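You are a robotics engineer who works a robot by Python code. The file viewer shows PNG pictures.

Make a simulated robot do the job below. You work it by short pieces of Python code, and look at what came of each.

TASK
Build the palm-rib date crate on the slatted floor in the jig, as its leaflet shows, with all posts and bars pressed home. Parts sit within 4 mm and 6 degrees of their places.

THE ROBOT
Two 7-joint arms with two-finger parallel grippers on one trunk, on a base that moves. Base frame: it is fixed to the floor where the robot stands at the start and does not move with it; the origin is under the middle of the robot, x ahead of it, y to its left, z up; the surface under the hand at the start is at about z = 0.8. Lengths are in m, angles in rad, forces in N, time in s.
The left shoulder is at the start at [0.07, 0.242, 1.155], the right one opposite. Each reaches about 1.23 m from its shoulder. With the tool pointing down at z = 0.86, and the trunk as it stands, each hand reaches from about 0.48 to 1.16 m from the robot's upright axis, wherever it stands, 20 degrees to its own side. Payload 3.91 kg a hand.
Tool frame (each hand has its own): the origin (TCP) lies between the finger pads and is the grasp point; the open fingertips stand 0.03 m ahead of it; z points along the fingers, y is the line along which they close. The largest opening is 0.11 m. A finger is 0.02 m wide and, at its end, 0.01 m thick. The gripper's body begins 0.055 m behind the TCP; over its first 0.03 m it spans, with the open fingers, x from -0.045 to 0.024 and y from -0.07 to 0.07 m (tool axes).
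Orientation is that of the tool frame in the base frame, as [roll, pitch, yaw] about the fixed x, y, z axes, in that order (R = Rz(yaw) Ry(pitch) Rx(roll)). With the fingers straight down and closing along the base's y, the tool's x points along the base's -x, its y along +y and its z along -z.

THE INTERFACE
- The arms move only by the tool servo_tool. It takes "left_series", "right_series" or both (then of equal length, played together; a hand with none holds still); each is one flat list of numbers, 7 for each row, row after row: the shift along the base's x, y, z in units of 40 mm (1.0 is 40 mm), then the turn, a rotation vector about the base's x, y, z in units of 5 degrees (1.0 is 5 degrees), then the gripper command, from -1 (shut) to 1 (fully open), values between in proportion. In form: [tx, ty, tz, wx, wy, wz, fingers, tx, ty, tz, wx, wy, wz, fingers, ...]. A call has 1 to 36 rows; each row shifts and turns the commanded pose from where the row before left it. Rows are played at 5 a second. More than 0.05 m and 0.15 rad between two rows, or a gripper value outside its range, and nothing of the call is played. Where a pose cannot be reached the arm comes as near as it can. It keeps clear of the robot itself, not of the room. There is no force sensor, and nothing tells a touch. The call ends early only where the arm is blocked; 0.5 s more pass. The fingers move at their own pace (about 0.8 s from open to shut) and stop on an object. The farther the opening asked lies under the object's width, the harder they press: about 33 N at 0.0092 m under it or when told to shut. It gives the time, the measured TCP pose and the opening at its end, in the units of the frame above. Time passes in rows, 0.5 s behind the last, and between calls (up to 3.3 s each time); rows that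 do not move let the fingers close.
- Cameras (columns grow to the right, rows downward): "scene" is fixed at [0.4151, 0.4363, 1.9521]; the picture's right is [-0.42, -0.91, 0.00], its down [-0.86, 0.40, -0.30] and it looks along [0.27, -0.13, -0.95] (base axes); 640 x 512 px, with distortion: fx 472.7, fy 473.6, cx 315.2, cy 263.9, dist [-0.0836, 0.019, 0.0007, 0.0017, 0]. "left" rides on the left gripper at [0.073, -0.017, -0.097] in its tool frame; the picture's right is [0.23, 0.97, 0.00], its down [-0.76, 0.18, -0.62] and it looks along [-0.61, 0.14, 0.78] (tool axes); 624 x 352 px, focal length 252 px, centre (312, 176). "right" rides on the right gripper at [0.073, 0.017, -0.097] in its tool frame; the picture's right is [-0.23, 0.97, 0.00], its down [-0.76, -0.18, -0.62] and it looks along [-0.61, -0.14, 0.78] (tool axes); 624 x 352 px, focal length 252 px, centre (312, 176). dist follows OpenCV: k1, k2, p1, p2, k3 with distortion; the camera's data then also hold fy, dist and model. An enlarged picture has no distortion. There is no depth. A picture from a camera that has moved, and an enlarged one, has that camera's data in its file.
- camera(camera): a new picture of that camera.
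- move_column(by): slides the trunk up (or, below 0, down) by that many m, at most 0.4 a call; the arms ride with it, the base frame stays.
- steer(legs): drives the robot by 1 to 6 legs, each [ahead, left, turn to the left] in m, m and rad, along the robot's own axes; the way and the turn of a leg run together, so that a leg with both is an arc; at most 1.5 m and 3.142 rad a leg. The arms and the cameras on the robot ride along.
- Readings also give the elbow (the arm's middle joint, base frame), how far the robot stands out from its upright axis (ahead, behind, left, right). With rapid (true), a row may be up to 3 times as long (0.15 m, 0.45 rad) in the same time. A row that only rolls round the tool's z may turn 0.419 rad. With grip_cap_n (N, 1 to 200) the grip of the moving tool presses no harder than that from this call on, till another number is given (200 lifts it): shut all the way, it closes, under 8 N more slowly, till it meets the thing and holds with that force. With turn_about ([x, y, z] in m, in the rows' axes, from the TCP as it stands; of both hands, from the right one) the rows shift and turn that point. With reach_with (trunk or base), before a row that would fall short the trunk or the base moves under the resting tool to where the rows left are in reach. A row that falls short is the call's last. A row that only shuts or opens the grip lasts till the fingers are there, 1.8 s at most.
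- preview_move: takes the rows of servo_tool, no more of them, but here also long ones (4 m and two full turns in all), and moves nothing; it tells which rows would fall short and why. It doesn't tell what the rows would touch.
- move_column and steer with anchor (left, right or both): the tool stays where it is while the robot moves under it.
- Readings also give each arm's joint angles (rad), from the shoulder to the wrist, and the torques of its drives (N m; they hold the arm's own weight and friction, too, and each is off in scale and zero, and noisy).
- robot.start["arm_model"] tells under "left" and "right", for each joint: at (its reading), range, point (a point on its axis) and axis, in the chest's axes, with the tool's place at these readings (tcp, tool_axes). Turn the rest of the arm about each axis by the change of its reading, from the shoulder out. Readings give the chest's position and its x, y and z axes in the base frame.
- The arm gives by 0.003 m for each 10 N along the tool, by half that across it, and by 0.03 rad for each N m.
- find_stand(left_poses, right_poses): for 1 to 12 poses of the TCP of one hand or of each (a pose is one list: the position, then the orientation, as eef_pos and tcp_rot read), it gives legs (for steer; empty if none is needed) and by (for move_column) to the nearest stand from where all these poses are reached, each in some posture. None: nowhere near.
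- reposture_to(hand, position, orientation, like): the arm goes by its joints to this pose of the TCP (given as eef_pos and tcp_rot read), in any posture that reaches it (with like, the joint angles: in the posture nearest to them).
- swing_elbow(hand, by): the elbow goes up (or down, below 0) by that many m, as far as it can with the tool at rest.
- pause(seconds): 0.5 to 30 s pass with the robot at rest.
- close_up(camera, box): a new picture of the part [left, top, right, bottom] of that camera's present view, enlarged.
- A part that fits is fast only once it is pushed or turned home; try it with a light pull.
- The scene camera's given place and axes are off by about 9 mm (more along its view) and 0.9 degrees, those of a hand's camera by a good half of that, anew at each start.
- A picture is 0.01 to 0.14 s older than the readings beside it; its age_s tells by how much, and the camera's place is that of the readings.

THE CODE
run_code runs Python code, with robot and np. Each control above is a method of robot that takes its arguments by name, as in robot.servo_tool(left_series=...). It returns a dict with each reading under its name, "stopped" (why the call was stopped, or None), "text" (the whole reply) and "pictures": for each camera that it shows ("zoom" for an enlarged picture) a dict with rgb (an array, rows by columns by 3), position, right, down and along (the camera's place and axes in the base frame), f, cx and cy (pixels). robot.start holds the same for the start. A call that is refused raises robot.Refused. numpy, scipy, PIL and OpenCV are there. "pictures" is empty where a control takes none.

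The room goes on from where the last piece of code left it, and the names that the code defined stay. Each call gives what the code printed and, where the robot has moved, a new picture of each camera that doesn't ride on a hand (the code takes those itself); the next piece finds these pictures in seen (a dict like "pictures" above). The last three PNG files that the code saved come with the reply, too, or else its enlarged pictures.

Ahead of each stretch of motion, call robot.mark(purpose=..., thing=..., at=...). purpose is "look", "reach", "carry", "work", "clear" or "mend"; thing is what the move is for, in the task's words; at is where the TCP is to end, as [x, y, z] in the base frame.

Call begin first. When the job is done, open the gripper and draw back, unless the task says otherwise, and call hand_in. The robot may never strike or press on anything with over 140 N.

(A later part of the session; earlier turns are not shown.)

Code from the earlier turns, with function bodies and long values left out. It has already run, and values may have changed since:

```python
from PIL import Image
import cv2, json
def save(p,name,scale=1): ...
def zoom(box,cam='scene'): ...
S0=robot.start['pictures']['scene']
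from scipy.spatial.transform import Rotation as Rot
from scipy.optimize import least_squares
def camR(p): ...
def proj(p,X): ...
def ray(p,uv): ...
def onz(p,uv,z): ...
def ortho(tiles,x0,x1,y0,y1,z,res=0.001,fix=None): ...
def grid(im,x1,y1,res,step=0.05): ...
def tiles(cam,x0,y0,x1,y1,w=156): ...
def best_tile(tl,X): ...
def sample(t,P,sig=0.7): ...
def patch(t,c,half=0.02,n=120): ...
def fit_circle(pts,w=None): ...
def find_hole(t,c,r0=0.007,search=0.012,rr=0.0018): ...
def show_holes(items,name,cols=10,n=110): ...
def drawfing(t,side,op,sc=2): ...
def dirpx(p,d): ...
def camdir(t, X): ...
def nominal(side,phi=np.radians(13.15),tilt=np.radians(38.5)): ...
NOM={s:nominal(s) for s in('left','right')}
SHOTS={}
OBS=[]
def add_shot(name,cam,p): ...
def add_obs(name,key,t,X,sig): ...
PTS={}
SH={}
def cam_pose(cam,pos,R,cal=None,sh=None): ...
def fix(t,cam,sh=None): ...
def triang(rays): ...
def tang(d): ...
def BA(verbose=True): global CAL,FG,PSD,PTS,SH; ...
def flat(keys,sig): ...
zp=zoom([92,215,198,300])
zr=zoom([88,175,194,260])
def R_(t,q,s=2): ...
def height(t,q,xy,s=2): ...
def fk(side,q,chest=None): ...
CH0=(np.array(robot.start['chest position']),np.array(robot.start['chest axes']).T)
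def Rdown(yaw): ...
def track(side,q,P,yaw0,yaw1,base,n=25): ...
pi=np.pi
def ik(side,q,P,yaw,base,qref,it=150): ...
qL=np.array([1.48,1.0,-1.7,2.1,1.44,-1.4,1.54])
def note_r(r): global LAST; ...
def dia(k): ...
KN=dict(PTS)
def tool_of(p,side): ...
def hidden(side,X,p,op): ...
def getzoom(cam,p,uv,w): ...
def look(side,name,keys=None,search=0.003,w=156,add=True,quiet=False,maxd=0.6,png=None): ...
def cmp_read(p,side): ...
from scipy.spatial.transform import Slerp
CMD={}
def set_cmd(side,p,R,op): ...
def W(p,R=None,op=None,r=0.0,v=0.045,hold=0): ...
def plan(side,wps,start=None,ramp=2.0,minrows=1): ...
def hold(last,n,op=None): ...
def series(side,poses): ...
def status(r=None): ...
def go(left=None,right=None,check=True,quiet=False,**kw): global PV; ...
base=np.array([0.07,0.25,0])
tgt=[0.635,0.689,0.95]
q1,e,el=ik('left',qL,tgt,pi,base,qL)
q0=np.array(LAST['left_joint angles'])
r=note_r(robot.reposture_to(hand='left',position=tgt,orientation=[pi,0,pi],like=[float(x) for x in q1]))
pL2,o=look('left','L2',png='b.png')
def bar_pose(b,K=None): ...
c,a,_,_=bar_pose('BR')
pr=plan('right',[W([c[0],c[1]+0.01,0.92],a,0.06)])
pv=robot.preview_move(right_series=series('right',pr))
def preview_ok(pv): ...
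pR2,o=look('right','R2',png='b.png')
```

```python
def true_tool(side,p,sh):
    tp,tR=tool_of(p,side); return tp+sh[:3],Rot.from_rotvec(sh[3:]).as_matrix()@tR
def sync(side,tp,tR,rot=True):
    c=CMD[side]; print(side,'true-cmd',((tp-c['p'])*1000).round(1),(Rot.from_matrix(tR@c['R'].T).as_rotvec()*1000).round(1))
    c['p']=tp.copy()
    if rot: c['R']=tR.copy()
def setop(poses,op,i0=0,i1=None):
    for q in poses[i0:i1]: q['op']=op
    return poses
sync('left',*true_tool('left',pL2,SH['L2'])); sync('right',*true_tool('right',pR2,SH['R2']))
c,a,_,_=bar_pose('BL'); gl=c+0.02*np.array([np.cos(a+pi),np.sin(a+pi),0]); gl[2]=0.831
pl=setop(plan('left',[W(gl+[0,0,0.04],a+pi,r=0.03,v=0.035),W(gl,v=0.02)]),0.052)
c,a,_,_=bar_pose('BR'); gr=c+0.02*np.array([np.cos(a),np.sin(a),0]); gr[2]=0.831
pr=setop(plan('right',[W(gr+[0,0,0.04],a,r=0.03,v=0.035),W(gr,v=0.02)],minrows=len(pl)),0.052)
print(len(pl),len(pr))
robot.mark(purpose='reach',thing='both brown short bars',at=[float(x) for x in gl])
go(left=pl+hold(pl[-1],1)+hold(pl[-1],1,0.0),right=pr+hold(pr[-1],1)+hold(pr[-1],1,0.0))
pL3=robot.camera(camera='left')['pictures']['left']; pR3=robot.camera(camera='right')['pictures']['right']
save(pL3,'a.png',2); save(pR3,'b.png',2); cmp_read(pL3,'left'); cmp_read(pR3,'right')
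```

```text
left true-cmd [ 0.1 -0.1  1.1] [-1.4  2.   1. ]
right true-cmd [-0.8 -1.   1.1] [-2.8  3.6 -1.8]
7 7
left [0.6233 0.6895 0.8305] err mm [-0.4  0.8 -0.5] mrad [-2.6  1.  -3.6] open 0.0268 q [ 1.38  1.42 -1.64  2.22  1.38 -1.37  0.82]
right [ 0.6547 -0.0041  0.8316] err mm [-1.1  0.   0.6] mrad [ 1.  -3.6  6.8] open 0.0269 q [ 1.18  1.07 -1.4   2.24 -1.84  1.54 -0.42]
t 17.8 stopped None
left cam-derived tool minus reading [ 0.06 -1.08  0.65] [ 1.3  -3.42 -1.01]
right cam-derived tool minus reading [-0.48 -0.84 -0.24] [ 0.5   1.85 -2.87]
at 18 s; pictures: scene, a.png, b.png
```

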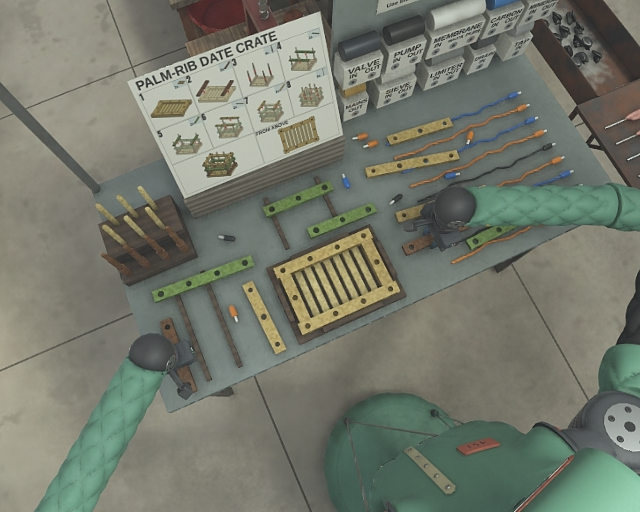

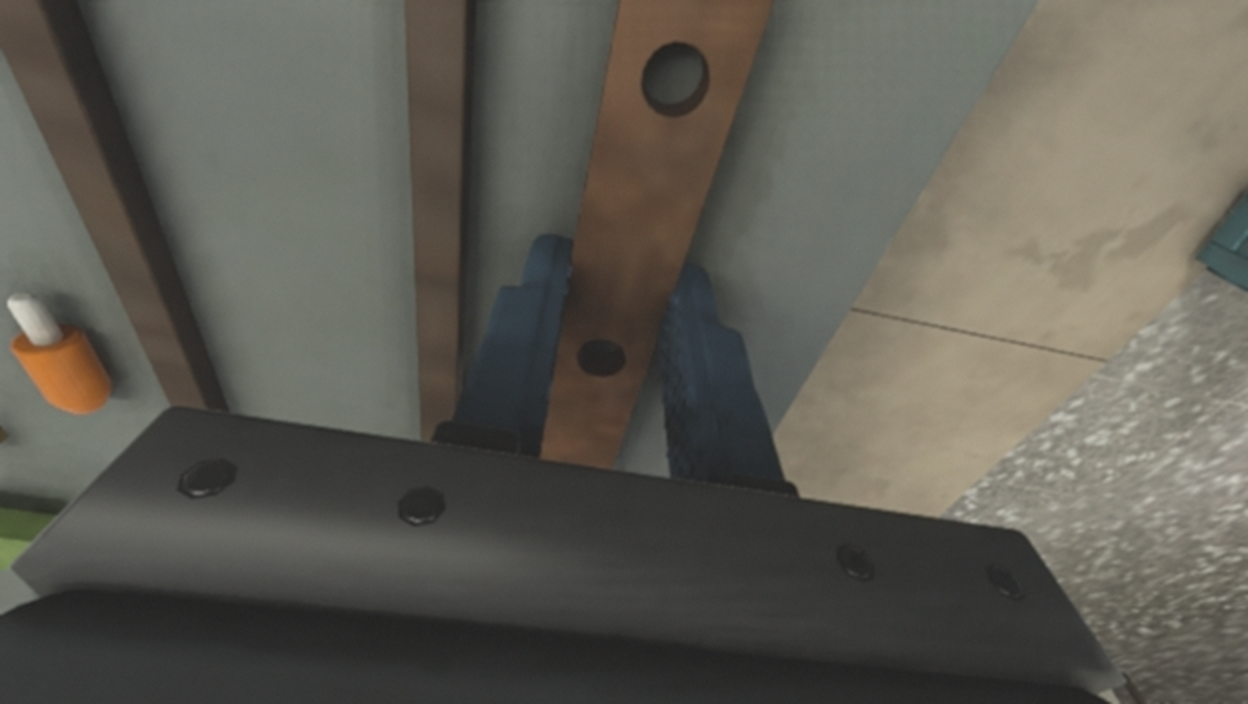

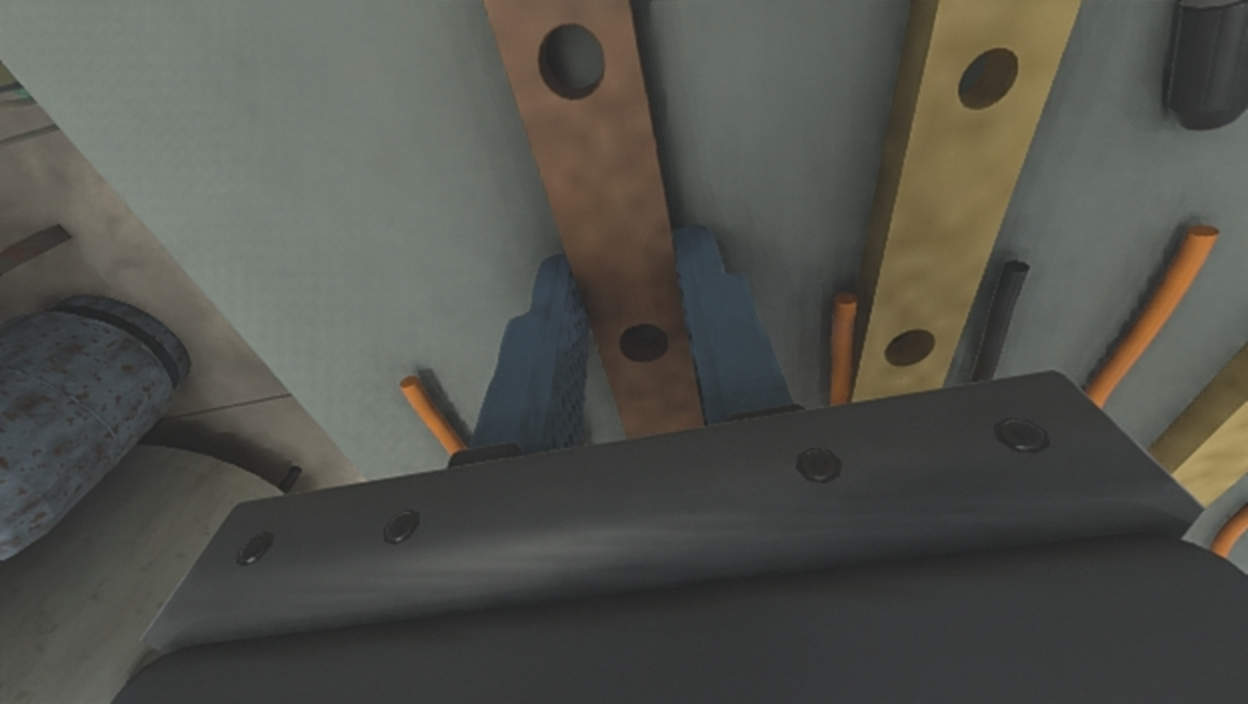

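```python
def intool(t,side):
    p,R=cam_pose(side,*NOM[side]); o=dict(t); o.update(position=p,right=R[:,0],down=R[:,1],along=R[:,2]); return o
def inhand(side,holes,zb=0.0205,png=None):
    p=robot.camera(camera=side)['pictures'][side]; pt=intool(p,side); res=[]; items=[]
    for x,d in holes:
        X=np.array([x,0,zb]); t=intool(getzoom(side,p,proj(pt,X)[0],156),side)
        c,r,e,g=find_hole(t,X,d/2,0.004); res.append((c,r,e)); items.append(('%.1f'%(r*2000),t,c,r))
    cp=pt['position']
    print(side,'holes',[(c.round(4).tolist(),round(r*2000,2),round(e*1000,2)) for c,r,e in res])
    if png: show_holes(items,png,cols=len(items))
    if len(res)==2:
        L=np.linalg.norm(res[0][0]-res[1][0]); k=abs(holes[0][0]-holes[1][0])/L
        Q=[cp+(c-cp)*k for c,_,_ in res]; d=Q[0]-Q[1]
        print(' scaled',[q.round(4).tolist() for q in Q],'dia',[round(r*2000*k,2) for _,r,_ in res],'yaw',round(np.arctan2(d[1],d[0]),4))
        return Q
    return res
QL=inhand('left',[(0.055,0.0137),(-0.02,0.0145)],png='a.png')
QR=inhand('right',[(0.055,0.0137),(-0.02,0.0145)],png='b.png')
pR3,o=look('right','R3',keys=[('YLN',0),('YLN',1)])
for i in range(10): print(i,KN['F',i].round(4))
```

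```text
left holes [([0.0538, 0.0002, 0.0205], 13.92, 0.05), ([-0.0218, 0.0002, 0.0205], 14.6, 0.08)]
 scaled [[0.0539, 0.0001, 0.0197], [-0.0211, 0.0001, 0.0197]] dia [np.float64(13.82), np.float64(14.49)] yaw 0.0009
right holes [([0.0556, 0.0002, 0.0205], 13.88, 0.09), ([-0.0197, -0.0003, 0.0205], 14.6, 0.12)]
 scaled [[0.0557, 0.0003, 0.02], [-0.0193, -0.0002, 0.02]] dia [np.float64(13.82), np.float64(14.53)] yaw 0.0065
R3 YLN0(-0.8,-0.9) YLN1(-1.0,-1.0)
0 [0.7283 0.3755 0.8326]
1 [0.7281 0.3024 0.8326]
2 [0.7279 0.2283 0.8326]
3 [0.7277 0.1553 0.8326]
4 [0.6531 0.3757 0.8326]
5 [0.653  0.1564 0.8326]
6 [0.578  0.3759 0.8326]
7 [0.5779 0.3028 0.8326]
8 [0.5776 0.2287 0.8326]
9 [0.578  0.1565 0.8326]
at 18 s; pictures: a.png, b.png
```

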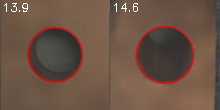

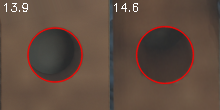

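```python
FM=np.array([[.075,.11],[.075,.037],[.075,-.037],[.075,-.11],[0,.11],[0,-.11],[-.075,.11],[-.075,.037],[-.075,-.037],[-.075,-.11]])
def fit_floor(P):
    ks=[i for i in range(10) if ('F',i) in P]; X=np.array([P['F',i] for i in ks])
    f=lambda q:(FM[ks]@np.array([[np.cos(q[2]),np.sin(q[2])],[-np.sin(q[2]),np.cos(q[2])]])+q[:2]-X[:,:2]).ravel()
    r=least_squares(f,[0.65,0.26,0]); q=r.x; print('floor',q.round(4),'res',np.abs(r.fun).max().round(5),'z',X[:,2].mean().round(4))
    return q,X[:,2].mean()
FQ,FZ0=fit_floor(PTS)
def fl(xy,z):
    c,s=np.cos(FQ[2]),np.sin(FQ[2]); return np.array([FQ[0]+c*xy[0]-s*xy[1],FQ[1]+s*xy[0]+c*xy[1],z])
for i in range(10): KN['F',i]=fl(FM[i],FZ0)
def tool_for(target,yaw,off,dyaw=0):
    R=Rdown(yaw+dyaw); return np.array(target)-R@np.array(off),R
# tool z is down, so a bar's yaw in the tool frame is opposite in the base frame
tL,RL=tool_for(fl(FM[4],FZ0+0.012),FQ[2]+pi,QL[1],0.0009)
tR,RR=tool_for(fl(FM[5],FZ0+0.012),FQ[2]+pi,QR[1],0.0065)
print(tL,tR)
up=np.array([0,0,1.0])
pl=plan('left',[W(CMD['left']['p']+up*0.07,r=0.05,v=0.03),W(tL+up*0.04,RL,r=0.03),W(tL+up*0.012,v=0.02)])
pr=plan('right',[W(CMD['right']['p']+up*0.05,r=0.03,v=0.03),W(tR+up*0.04,RR,r=0.03),W(tR+up*0.012,v=0.02)])
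print(len(pl),len(pr))
robot.mark(purpose='carry',thing='both brown short bars',at=[float(x) for x in tL])
go(left=pl,right=pr)
def locate(side,name):
    s=SHOTS[name]; oo=[o for o in OBS if o[0]==name and o[1] in KN]
    def f(sh):
        p,R=cam_pose(side,s['pos'],s['R'],None,sh); e=[]
        for o in oo:
            d=(KN[o[1]]-p)@R; e.append(tang(o[2])@d/np.linalg.norm(d)/(o[3]*1.5))
        return np.r_[np.ravel(e),sh/([0.0008]*3+[0.002]*3)]
    r=least_squares(f,np.zeros(6),x_scale=0.001,loss='soft_l1',f_scale=2.0); SH[name]=r.x
    R=s['R']@NOM[side][1].T; tp=s['pos']-R@NOM[side][0]
    print(name,'n',len(oo),'sh',(r.x*1000).round(1),'rms',np.sqrt((r.fun[:-6]**2).mean()).round(2) if oo else None)
    return tp+r.x[:3],Rot.from_rotvec(r.x[3:]).as_matrix()@R
FK=[('F',i) for i in range(10)]
pL4,o=look('left','L4',keys=[('F',i) for i in(1,2,3,5,7,8,9)]+[('YSL',i) for i in range(3)]+[('GLL',i) for i in range(4)]+[('GSF',i) for i in range(3)])
pR4,o=look('right','R4',keys=[('F',i) for i in(0,1,2,4,6,7,8)]+[k for k in KN if k[0] in('GSF','YLN','YLF')])
save(pL4,'a.png',2); save(pR4,'b.png',2)
TL=locate('left','L4'); TR=locate('right','R4')
```

```text
floor [ 0.6529  0.2656 -0.0026] res 0.00014 z 0.8326
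[0.63207833 0.37557086 0.864271  ] [0.63325446 0.1557472  0.8645728 ]
12 16
left [0.6307 0.3733 0.8766] err mm [-1.4 -2.3  0.3] mrad [-0.6  1.  -4.9] open 0.0268 q [ 1.43  0.83 -1.61  2.28  1.4  -1.53  1.45]
right [0.6325 0.1551 0.8773] err mm [-0.8 -0.6  0.7] mrad [ 0.6 10.   0.7] open 0.0269 q [ 1.3   0.76 -1.46  2.26 -1.77  1.63 -1.67]
t 21.6 stopped None
L4 YSL1(0.1,-0.0) YSL2(-0.1,-0.2)
R4 YLN3(0.6,-1.2)
L4 n 2 sh [ 0.   0.3 -0.2 -0.   0.4 -0.5] rms 0.28
R4 n 1 sh [-0.1  0.1 -0.3  0.6  0.2 -0.1] rms 0.06
at 22 s; pictures: scene, a.png, b.png
```

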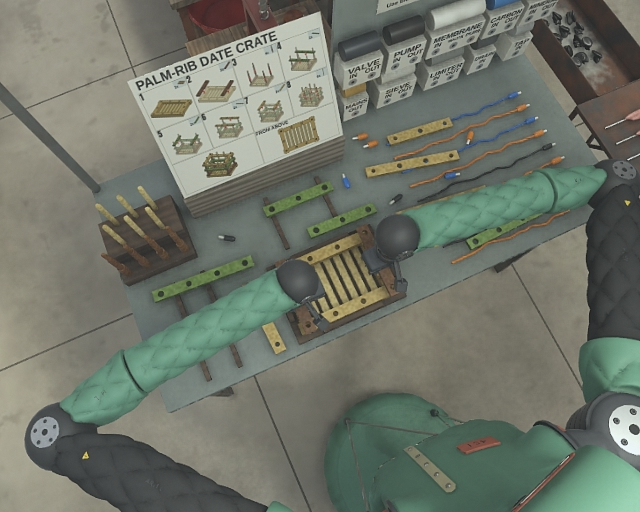

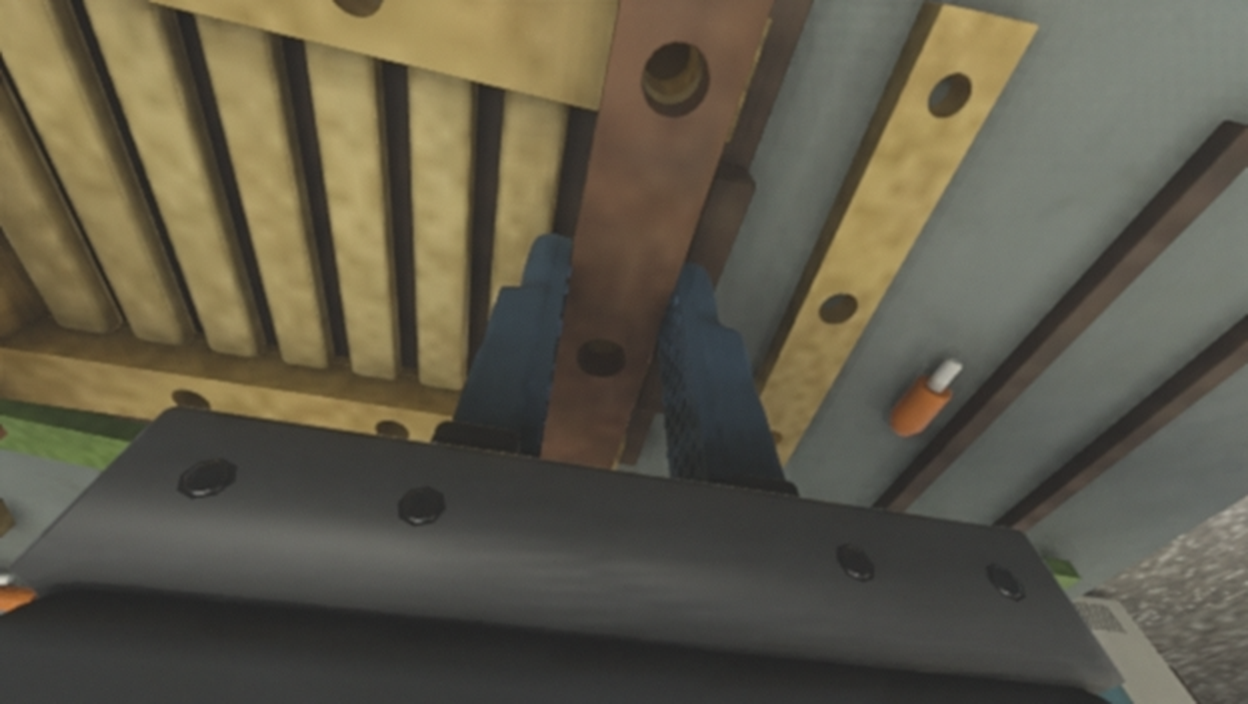

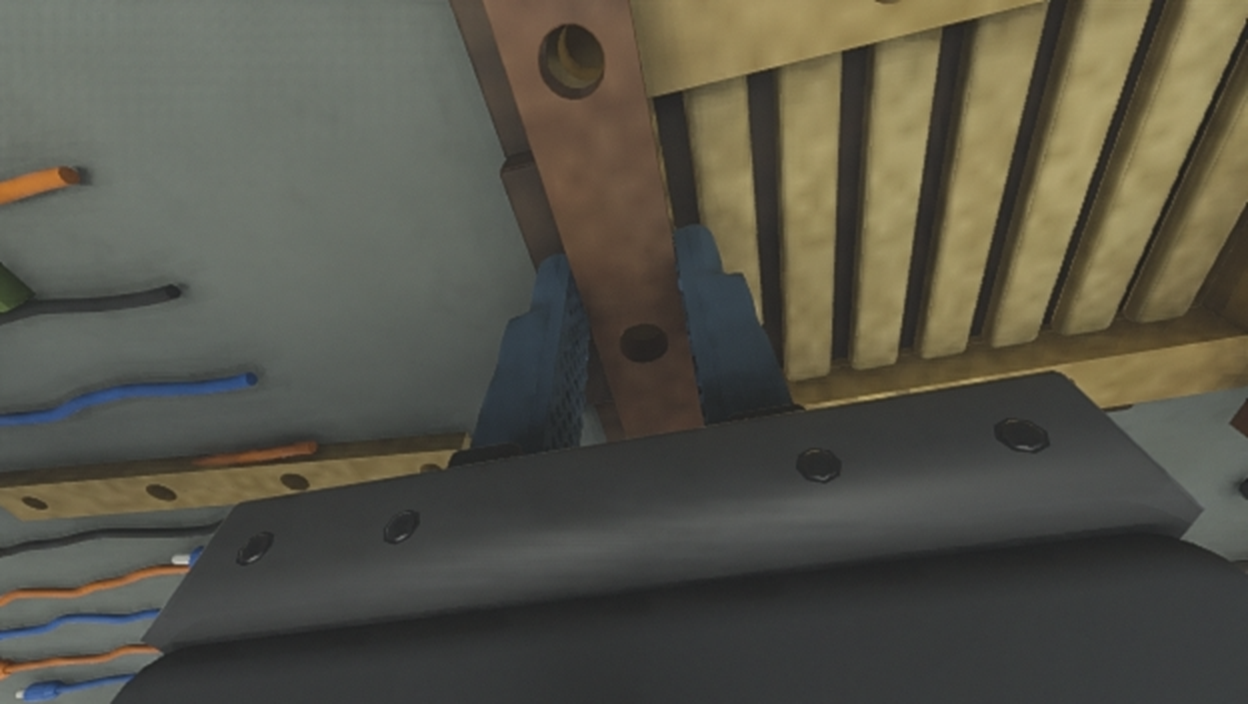

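```python
def scene_hole(X,d,search=0.003,lab=''):
    pf=fix(S0,'scene'); t=fix(getzoom('scene',S0,proj(pf,X)[0],107),'scene')
    c,r,e,g=find_hole(t,X,d/2,search); return t,c,r,e
items=[]
for nm,i in(('L far',0),('L near',6),('R far',3),('R near',9)):
    X=fl(FM[i],FZ0+0.024); t,c,r,e=scene_hole(X,0.0138,0.004); print(nm,((c-X)*1000).round(1),round(r*2000,1),round(e*1000,2)); items.append((nm,t,c,r))
show_holes(items,'b.png',cols=4)
z=zoom([265,220,405,332]); save(z,'a.png',2)
for side,T,t0,R0_ in(('left',TL,tL,RL),('right',TR,tR,RR)):
    print(side,'true-target',((T[0]-t0)*1000).round(1),(Rot.from_matrix(T[1]@R0_.T).as_rotvec()*1000).round(1))
cmp_read(pL4,'left'); cmp_read(pR4,'right')
```

```text
L far [0.1 4.5 0. ] 13.7 1.34
L near [-0.8 -1.   0. ] 13.9 0.09
R far [-1.1 -0.9  0. ] 14.0 0.14
R near [-1.  -1.6  0. ] 13.9 0.79
left true-target [-0.8 -1.3 12.1] [-0.4 -1.2 -5.7]
right true-target [-0.8 -1.3 12.7] [2.8 5.8 2.5]
left cam-derived tool minus reading [0.57 0.66 0.01] [ 0.21 -2.61 -0.36]
right cam-derived tool minus reading [ 0.06 -0.71  0.25] [ 1.71 -4.31  1.88]
at 22 s; pictures: b.png, a.png
```

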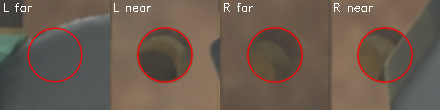

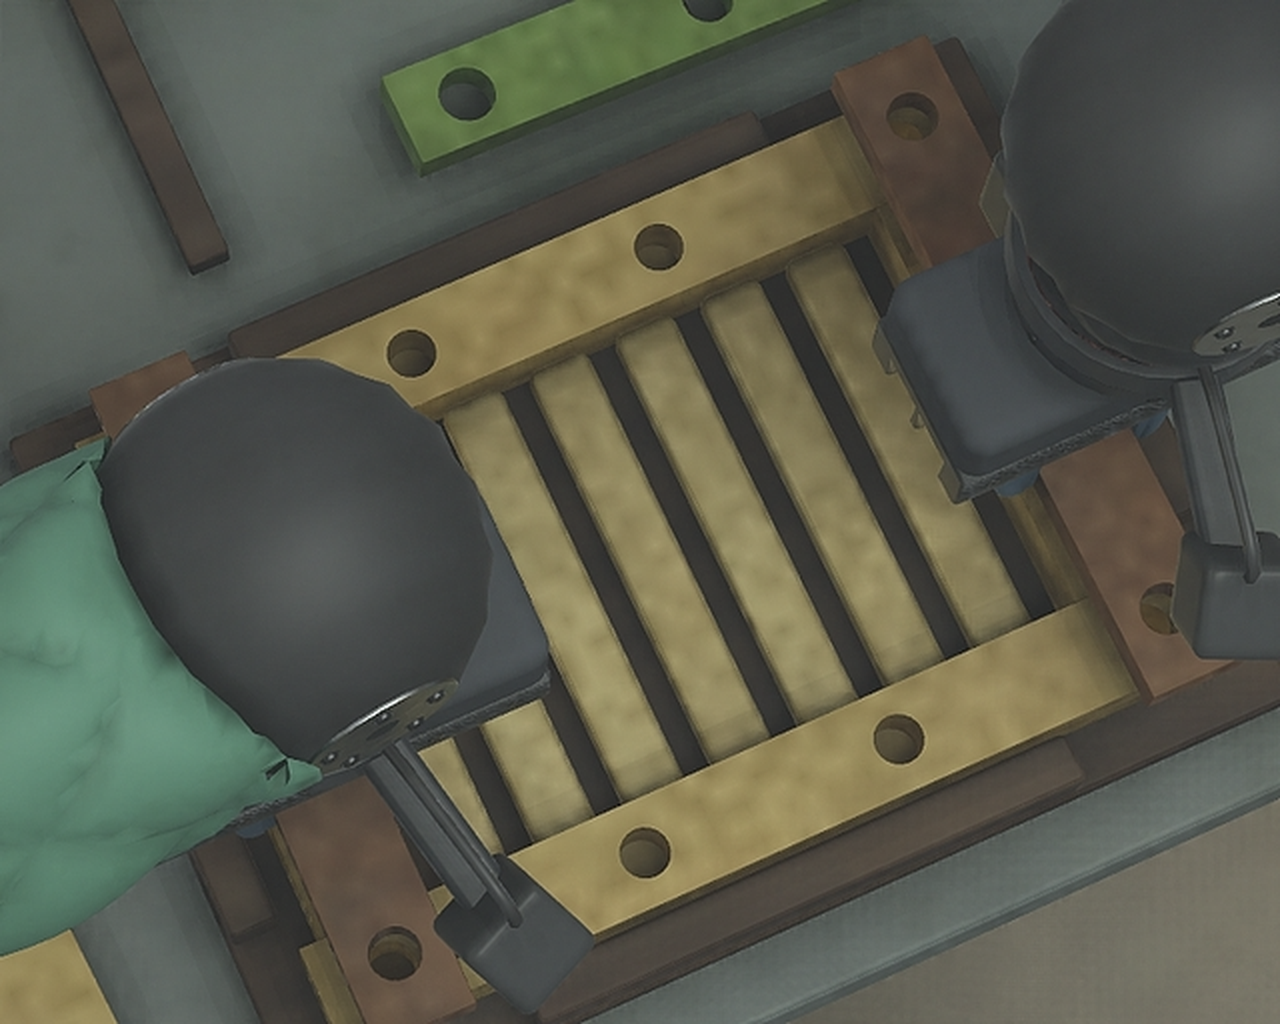

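```python
sync('left',*TL); sync('right',TR[0]+[-0.0002,0,0],TR[1])
pl=plan('left',[W(tL+up*0.005,RL,r=0.003,v=0.005),W(tL-up*0.0005,v=0.004)],ramp=1.0)
pr=plan('right',[W(tR+up*0.005,RR,r=0.003,v=0.005),W(tR-up*0.0005,v=0.004)],ramp=1.0)
robot.mark(purpose='carry',thing='both brown short bars',at=[float(x) for x in tL])
go(left=pl,right=pr)
items=[]
for nm,i in(('L near',6),('R far',3),('R near',9)):
    X=fl(FM[i],FZ0+0.012); t,c,r,e=scene_hole(X,0.0138,0.003); print(nm,((c-X)*1000).round(1),round(r*2000,1),round(e*1000,2)); items.append((nm,t,c,r))
show_holes(items,'c.png',cols=3)
a=zoom([280,0,384,59],'left'); b=zoom([235,0,339,59],'right')
Image.fromarray(np.clip(np.hstack([a['rgb'],b['rgb']])*1.6,0,255).astype(np.uint8)).save('a.png')
pL5,o=look('left','L5',keys=[('YSL',i) for i in range(3)]); TL=locate('left','L5'); print(((TL[0]-tL)*1000).round(1),(Rot.from_matrix(TL[1]@RL.T).as_rotvec()*1000).round(1))
pR5,o=look('right','R5',keys=[('YLN',i) for i in range(4)]); TR=locate('right','R5'); print(((TR[0]-tR)*1000).round(1),(Rot.from_matrix(TR[1]@RR.T).as_rotvec()*1000).round(1))
```

```text
left true-cmd [-0.8 -1.3  0.1] [-0.4 -1.2 -5.7]
right true-cmd [-1.  -1.3  0.7] [2.8 5.8 2.5]
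left [0.632  0.3762 0.8643] err mm [-0.1  0.6  0.5] mrad [ 0.4 -4.   3.3] open 0.0268 q [ 1.41  0.83 -1.61  2.27  1.37 -1.52  1.45]
right [0.6338 0.1563 0.8651] err mm [0.5 0.6 1. ] mrad [-3.6  2.   2.7] open 0.0269 q [ 1.28  0.76 -1.47  2.25 -1.8   1.63 -1.67]
t 22.7 stopped None
L near [0.5 0.3 0. ] 13.9 0.11
R far [-0.1  0.4  0. ] 13.9 0.14
R near [-0.1 -0.1  0. ] 13.8 0.98
L5 YSL1(1.4,0.2) YSL2(0.1,-0.0)
L5 n 2 sh [-0.1  1.1 -1.7 -0.4  0.6 -0.3] rms 0.75
[ 0.4 -0.1  0.8] [-0.8 -3.2  3.6]
R5 
R5 n 0 sh [0. 0. 0. 0. 0. 0.] rms None
[-0.3 -0.9 -0. ] [-4.2  1.6  1.9]
at 23 s; pictures: scene, c.png, a.png
```

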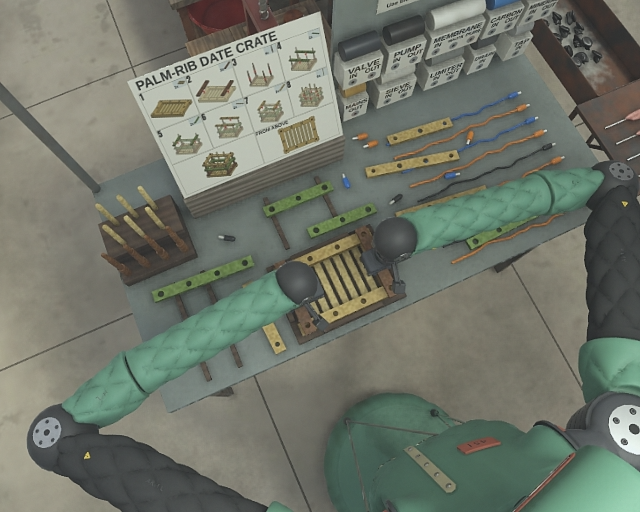

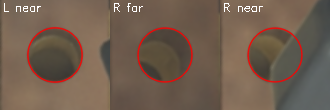

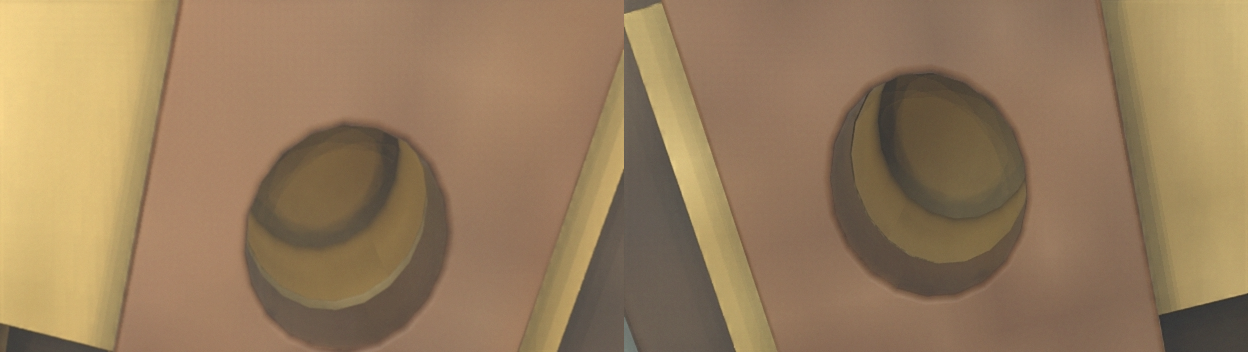

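```python
def drop(names):
    global OBS
    OBS=[o for o in OBS if o[0] not in names]
    for n in names: SHOTS.pop(n,None); SH.pop(n,None)
drop(['L5','R5','R4','L4','R3'])
robot.mark(purpose='clear',thing='both brown short bars',at=[float(x) for x in tL+up*0.05])
go(left=hold(CMD['left'],1,0.046),right=hold(CMD['right'],1,0.046),quiet=True)
print(LAST['left_opening'],LAST['right_opening'])
hl=np.array([0.852,0.578,1.045])
pl=plan('left',[W(CMD['left']['p']+up*0.09,r=0.06,v=0.035),W(hl,pi,0.032)])
c,a,_,_=bar_pose('GLR'); hr=np.array([c[0],c[1]+0.02,0.93])
pr=plan('right',[W(CMD['right']['p']+up*0.07,r=0.045,v=0.035),W(hr,a,0.052)])
robot.mark(purpose='reach',thing='first post (left hand); right green long bar (right hand)',at=[0.882,0.578,0.977])
go(left=pl,right=pr)
pL6,o=look('left','L6',keys=[k for k in KN if k[0] in('GLL','GSF')]); save(pL6,'a.png',2)
pR6,o=look('right','R6',keys=[k for k in KN if k[0] in('GLR','YLN','YLF','YSR')]); save(pR6,'b.png',2)
items=[]
for i in(0,4,6,3,5,9):
    X=fl(FM[i],FZ0+0.012); t,c,r,e=scene_hole(X,0.0138 if i not in(4,5) else 0.0145,0.003); print(i,((c-X)*1000).round(1),round(r*2000,1),round(e*1000,2)); items.append((str(i),t,c,r))
for i in(1,2,7,8):
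    X=fl(FM[i],FZ0); t,c,r,e=scene_hole(X,0.0135,0.003); print(i,((c-X)*1000).round(1),round(r*2000,1),round(e*1000,2)); items.append((str(i),t,c,r))
show_holes(items,'c.png',cols=10)
```

```text
0.046 0.0458
left [0.852  0.5801 1.0432] err mm [ 0.   2.1 -1.8] mrad [ 6.6 -1.  -0.6] open 0.0327 q [ 1.63  0.96 -1.48  1.78  1.62 -1.69  0.82]
right [ 0.6039 -0.1978  0.929 ] err mm [-0.7 -0.2 -1. ] mrad [-0.1  3.6  0.2] open 0.0515 q [ 1.25  1.48 -1.31  2.29 -1.63  1.55 -0.81]
t 28.0 stopped None
L6 GLL0(-0.9,-0.5) GSF0(-0.3,-1.4) GSF1(-0.3,-1.3)
R6 GLR1(-2.8,-0.8) GLR2(-2.8,-0.8) GLR3(-2.7,-1.0) YLN3(-2.6,-0.6)
0 [0.4 0.7 0. ] 13.8 0.1
4 [0.4 0.6 0. ] 14.6 0.11
6 [0.4 0.2 0. ] 13.9 0.09
3 [-0.1  0.5  0. ] 13.9 0.11
5 [-0.1  0.2  0. ] 14.6 0.1
9 [-0.1 -0.1  0. ] 13.9 0.08
1 [0.1 0.  0. ] 13.5 0.08
2 [ 0.2 -0.1  0. ] 13.5 0.07
7 [-0.1  0.1  0. ] 13.5 0.08
8 [-0.1 -0.1  0. ] 13.5 0.07
at 28 s; pictures: scene, a.png, b.png, c.png
```

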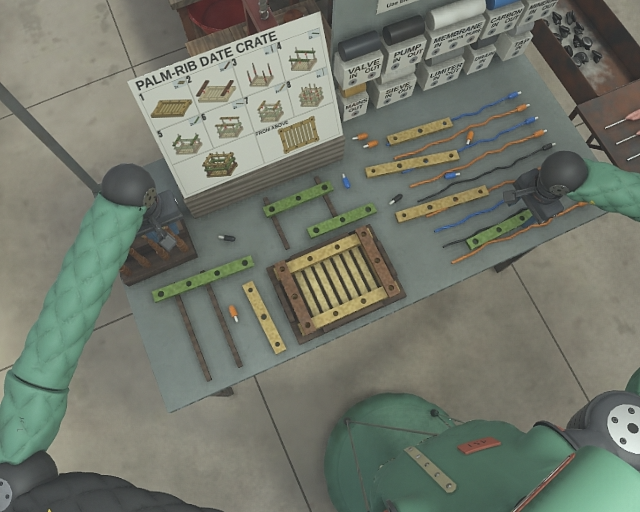

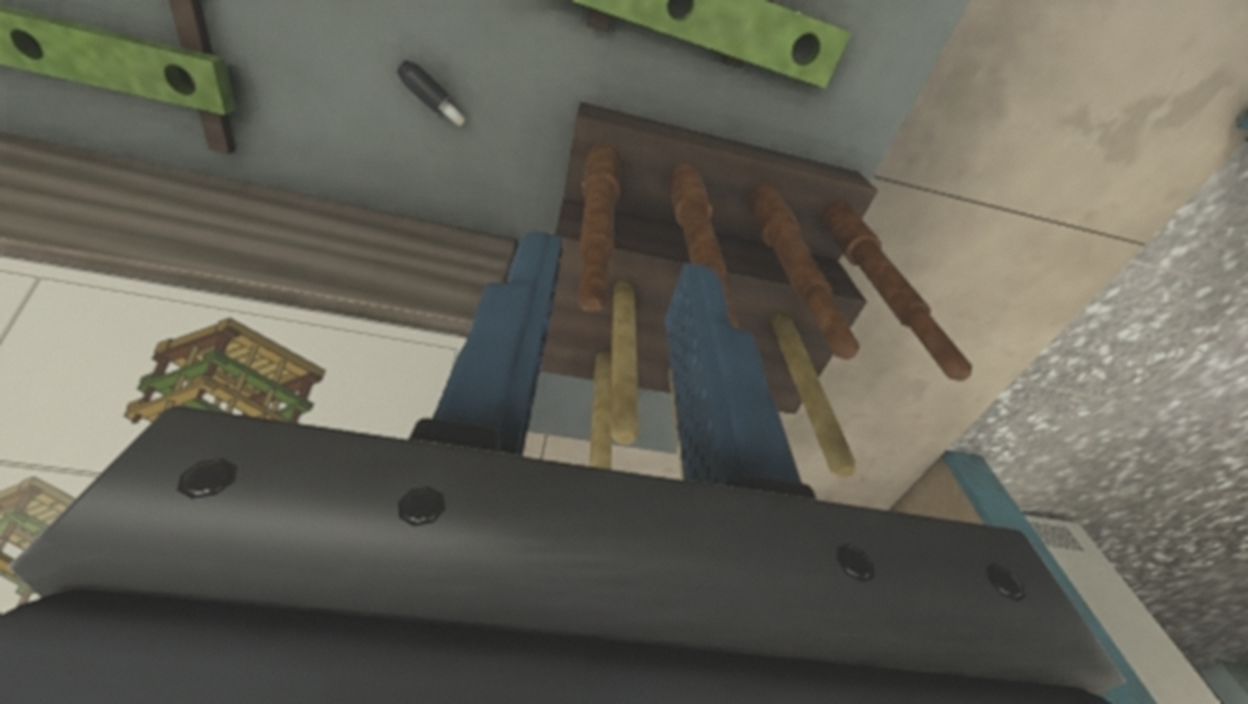

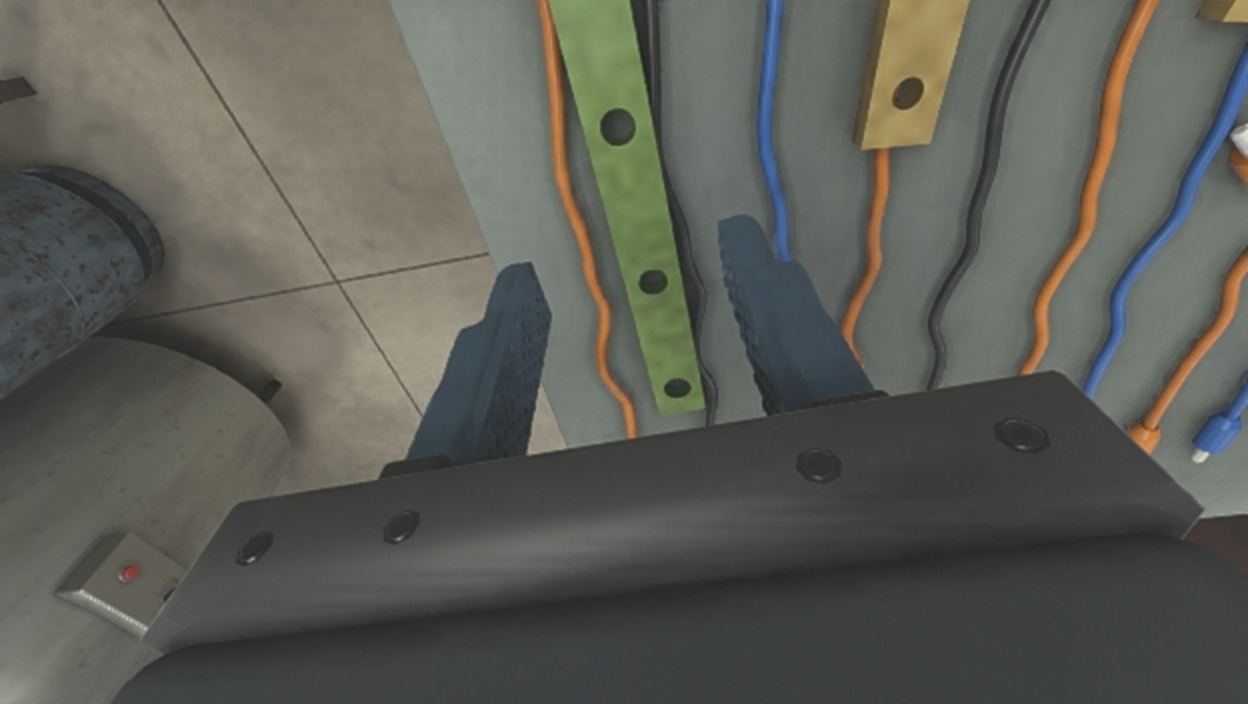

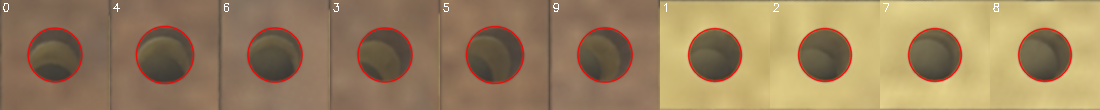

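```python
BA(); 
print({n:(v*1000).round(1).tolist() for n,v in SH.items()})
cmp_read(pL6,'left'); cmp_read(pR6,'right')
FQ,FZ0=fit_floor(PTS); KN.update(PTS)
for i in range(10): KN['F',i]=fl(FM[i],FZ0)
za=zoom([255,60,465,178],'left'); zb=zoom([280,130,500,254],'left')
for z,n in((za,'a.png'),(zb,'b.png')): save({'rgb':np.clip(np.asarray(z['rgb'])*1.5,0,255)},n,2)
```

```text
cost 19.7 {'S': 0.21, 'R0': 0.09, 'L0': 0.15, 'R1': 0.09, 'L1': 0.11, 'L2': 0.12, 'R2': 0.13, 'L6': 0.26, 'R6': 0.13, 'fing': 0.37}
scene [ -2.5  -1.    0.3 -19.7   4.  -10.7] sd [1.8 1.6 1.2 1.4 1.4 0.9]
left [ 2.  -0.5  2.  -4.7 -0.9  1.2] sd [0.3 0.6 1.1 1.8 1.4 1. ]
right [-2.2  3.7 -0.7  3.9  3.9  5.3] sd [0.3 0.6 1.1 1.3 1.3 1.1]
FG [0.0097 0.0301 0.0007]
{'R0': [-0.4, -0.8, 0.2, -1.1, -0.0, 0.1], 'L0': [-0.7, -0.4, -0.3, 0.0, 0.4, 0.6], 'R1': [0.3, -0.1, 0.5, 1.4, 0.3, -0.4], 'L1': [0.4, -0.4, 0.5, -1.3, -0.8, -0.3], 'L2': [-0.1, 0.6, -0.7, 0.7, 0.2, 0.7], 'R2': [-1.3, 0.6, 0.4, 0.1, 0.1, -0.3], 'L6': [0.2, 0.2, -0.3, 0.7, -0.1, -1.6], 'R6': [1.6, 0.2, -0.2, 0.1, -0.6, -0.3]}
left cam-derived tool minus reading [ 0.33 -0.52  1.46] [0.08 0.39 2.42]
right cam-derived tool minus reading [-2.69 -0.41 -0.29] [-0.7  -0.17  1.15]
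floor [ 0.6522  0.2656 -0.0034] res 0.00011 z 0.8332
at 28 s; pictures: a.png, b.png
```

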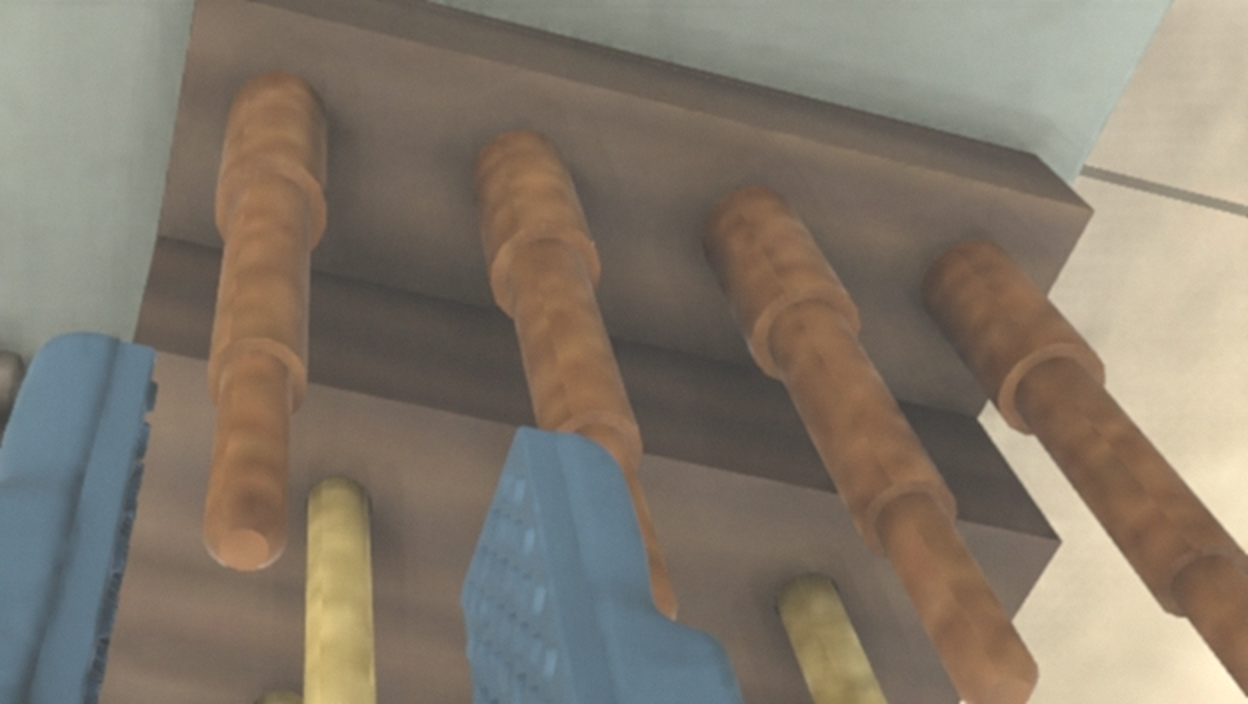

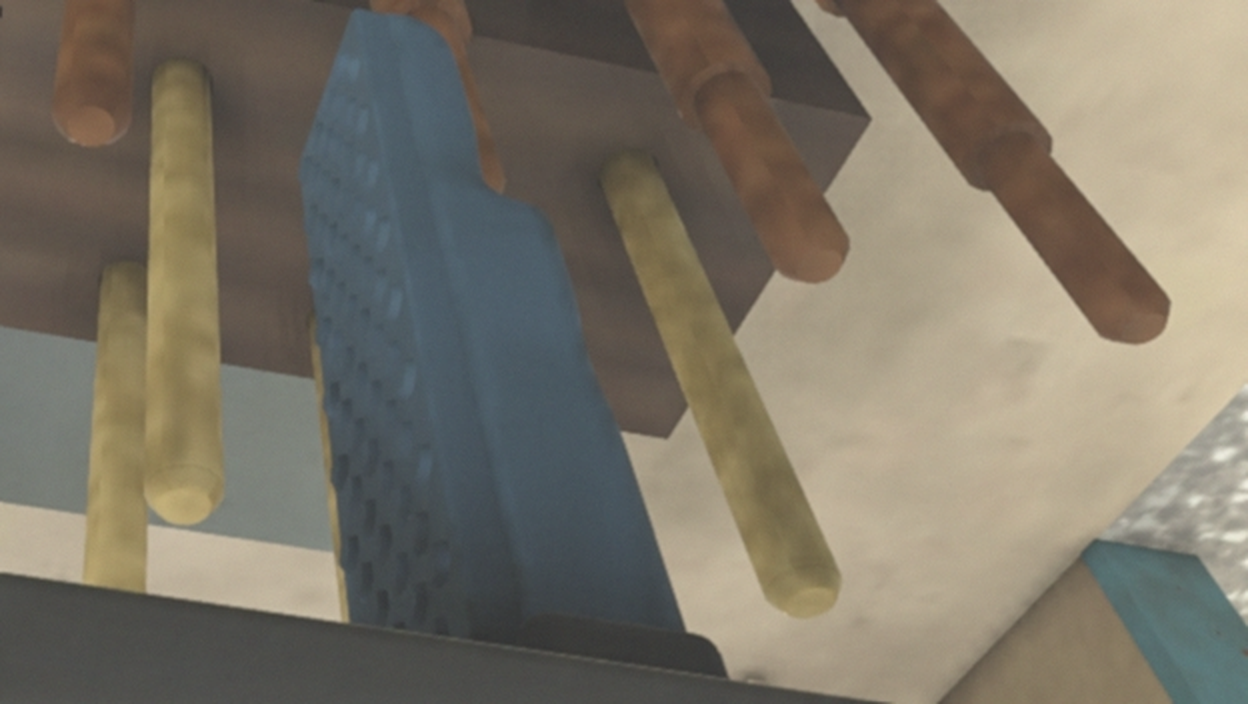

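```python
def obs_px(name,key,t,q,s,sig):
    d=np.r_[(np.array(q)/s-[t['cx'],t['cy']])/t['f'],1]; OBS.append((name,key,d/np.linalg.norm(d),sig))
for i,q in enumerate([(909,162),(655,265),(393,373),(131,476)]): obs_px('S',('Pt',i),zp,q,2,0.0003)
for i,q in enumerate([(719,417),(463,519),(205,623),(627,174),(374,271),(119,372)]): obs_px('S',('Rt',i),zr,q,2,0.0003)
for k,q in {('Pt',0):(91,124),('Pt',2):(816,266),('Pt',3):(1140,327),('Rt',0):(186,503),('Rt',2):(808,600)}.items(): obs_px('L6',k,zb,q,2,0.001)
obs_px('S',('K',0),zp,(392,818),2,0.0003); obs_px('L6',('K',0),za,(1093,211),2,0.001)
obs_px('S',('K',1),zp,(452,853),2,0.0003); obs_px('L6',('K',1),za,(1036,154),2,0.001)
obs_px('S',('K',2),zr,(128,593),2,0.0003); obs_px('L6',('K',2),zb,(668,438),2,0.001)
SIG_P,SIG_R=0.0009,0.0017
BA()
for k in PTS:
    if k[0] in('Pt','Rt','K'): print(k,PTS[k].round(4),(PSD[k]*1000).round(1))
FQ,FZ0=fit_floor(PTS); KN.update({k:v for k,v in PTS.items() if k[0] not in('Pt','Rt','K')})
for i in range(10): KN['F',i]=fl(FM[i],FZ0)
zpf=fix(zp,'scene'); zrf=fix(zr,'scene')
zt=np.mean([PTS['Pt',i][2] for i in(0,2,3)]); zrt=np.mean([PTS['Rt',i][2] for i in(0,2)])
POST=[onz(zpf,np.array(q)/2,zt)[0] for q in[(909,162),(655,265),(393,373),(131,476)]]
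ROD=[onz(zrf,np.array(q)/2,zrt)[0] for q in[(719,417),(463,519),(205,623),(627,174),(374,271),(119,372)]]
print(np.round(POST,4),np.round(ROD,4))
zaf=fix(za,'left',SH['L6'])
for z,r0 in((0.8795,0.009),(0.9447,0.007)):
    for i in(0,2):
        X=np.r_[POST[i][:2],z]; print(z,proj(zaf,X)*2)
print('bar top',np.mean([PTS[k][2] for k in PTS if k[0]=='YLN']))
TL=true_tool('left',pL6,SH['L6']); print(TL[0]-CMD['left']['p'],Rot.from_matrix(TL[1]@CMD['left']['R'].T).as_rotvec())
```

```text
cost 19.2 {'S': 0.26, 'R0': 0.1, 'L0': 0.14, 'R1': 0.09, 'L1': 0.08, 'L2': 0.11, 'R2': 0.12, 'L6': 0.29, 'R6': 0.12, 'fing': 0.36}
scene [ -2.1  -2.    0.4 -20.3   3.7 -10.5] sd [1.7 1.6 1.3 1.4 1.4 0.9]
left [ 2.1 -0.7  2.2 -5.5 -1.6  1. ] sd [0.3 0.6 1.1 1.8 1.4 1.1]
right [-2.2  3.7 -0.4  4.1  3.8  5.3] sd [0.3 0.6 1.1 1.3 1.4 1.1]
FG [0.0097 0.03   0.0006]
('Pt', 0) [0.8792 0.5771 0.9877] [1.7 0.6 2.8]
('Pt', 2) [0.8796 0.6775 0.988 ] [1.  0.8 1.7]
('Pt', 3) [0.8795 0.7273 0.9885] [1.  0.8 1.6]
('Rt', 0) [0.9345 0.6021 0.9979] [1.2 0.6 1.7]
('Rt', 2) [0.9343 0.7019 0.9986] [1.1 0.8 1.6]
('K', 0) [0.8598 0.747  0.8325] [1.1 1.  2.2]
('K', 1) [0.8592 0.7463 0.8011] [1.1 1.  2.5]
('K', 2) [1.0089 0.7464 0.8842] [1.4 1.  2.1]
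floor [ 0.6523  0.2654 -0.0036] res 0.00011 z 0.8332
[[0.8792 0.5772 0.988 ]
 [0.8793 0.6269 0.988 ]
 [0.8791 0.6776 0.988 ]
 [0.8798 0.7274 0.988 ]] [[0.9343 0.602  0.9982]
 [0.9344 0.6521 0.9982]
 [0.9343 0.7021 0.9982]
 [0.989  0.6018 0.9982]
 [0.9896 0.6517 0.9982]
 [0.9895 0.7017 0.9982]]
0.8795 [[271.96942595 206.43917636]]
0.8795 [[801.42557674 324.65751734]]
0.9447 [[258.56873855 379.60453045]]
0.9447 [[906.51546612 512.97495776]]
bar top 0.8112268561106643
[ 0.00032764  0.00216618 -0.00109842] [ 6.54274097e-03 -1.57689528e-03  9.42441507e-05]
at 28 s; pictures: none, as the robot has not moved
```

```python
for P,(base_,s1,s2) in zip(POST[::-1],[((446,690),(357,627),(220,535)),((674,598),(594,533),(478,433)),((901,505),(831,436),(725,333)),((1124,412),(1063,343),(972,236))]):
    print([height(zpf,q,P)[2].round(4) for q in(base_,s1,s2)])
sync('left',TL[0]-[0,0.0005,0],Rot.from_rotvec([0.004,-0.001,0]).as_matrix()@CMD['left']['R'])
gp=np.r_[POST[0][:2],0.981]
pl=plan('left',[W(gp+up*0.035,pi,r=0.025,v=0.03),W(gp,v=0.02)])
robot.mark(purpose='reach',thing='first post',at=[float(x) for x in gp])
go(left=pl+hold(pl[-1],1))
pL7=robot.camera(camera='left')['pictures']['left']; cmp_read(pL7,'left')
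z=zoom([215,60,425,250],'left'); 
t=fix(z,'left'); im=np.clip(np.asarray(z['rgb'])*1.5,0,255).astype(np.uint8); im=cv2.resize(im,None,fx=2,fy=2,interpolation=cv2.INTER_CUBIC)
def circ(im,t,c,r,s=2,col=(0,255,0),R=None):
    a=np.linspace(0,2*pi,48); D=np.c_[np.cos(a),np.sin(a),0*a]*r
    if R is not None: D=D@R.T
    cv2.polylines(im,[np.round((proj(t,np.array(c)+D)*s-0.5)*16).astype(np.int32)],True,col,1,cv2.LINE_AA,4)
for zz,r in((0.8325,0.009),(0.884,0.009),(0.949,0.007),(0.988,0.003)): circ(im,t,np.r_[POST[0][:2],zz],r)
Image.fromarray(im).save('a.png')
```

```text
[np.float64(0.8363), np.float64(0.8841), np.float64(0.9496)]
[np.float64(0.8365), np.float64(0.8842), np.float64(0.9486)]
[np.float64(0.8358), np.float64(0.8837), np.float64(0.9489)]
[np.float64(0.8359), np.float64(0.8826), np.float64(0.9473)]
left true-cmd [ 0.3  1.7 -1.1] [ 4. -1.  0.]
left [0.88   0.5769 0.9811] err mm [ 0.8 -0.3  0.1] mrad [-6.6 -0.   1.6] open 0.0327 q [ 1.55  0.93 -1.5   1.72  1.57 -1.62  0.79]
right [ 0.6041 -0.1976  0.9288] err mm [-0.5  0.  -1.2] mrad [-0.1  3.6  0.2] open 0.0515 q [ 1.25  1.48 -1.31  2.29 -1.63  1.55 -0.8 ]
t 29.8 stopped None
left cam-derived tool minus reading [ 0.03 -0.87  1.94] [ 1.58 -0.38 -1.36]
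at 30 s; pictures: scene, a.png
```

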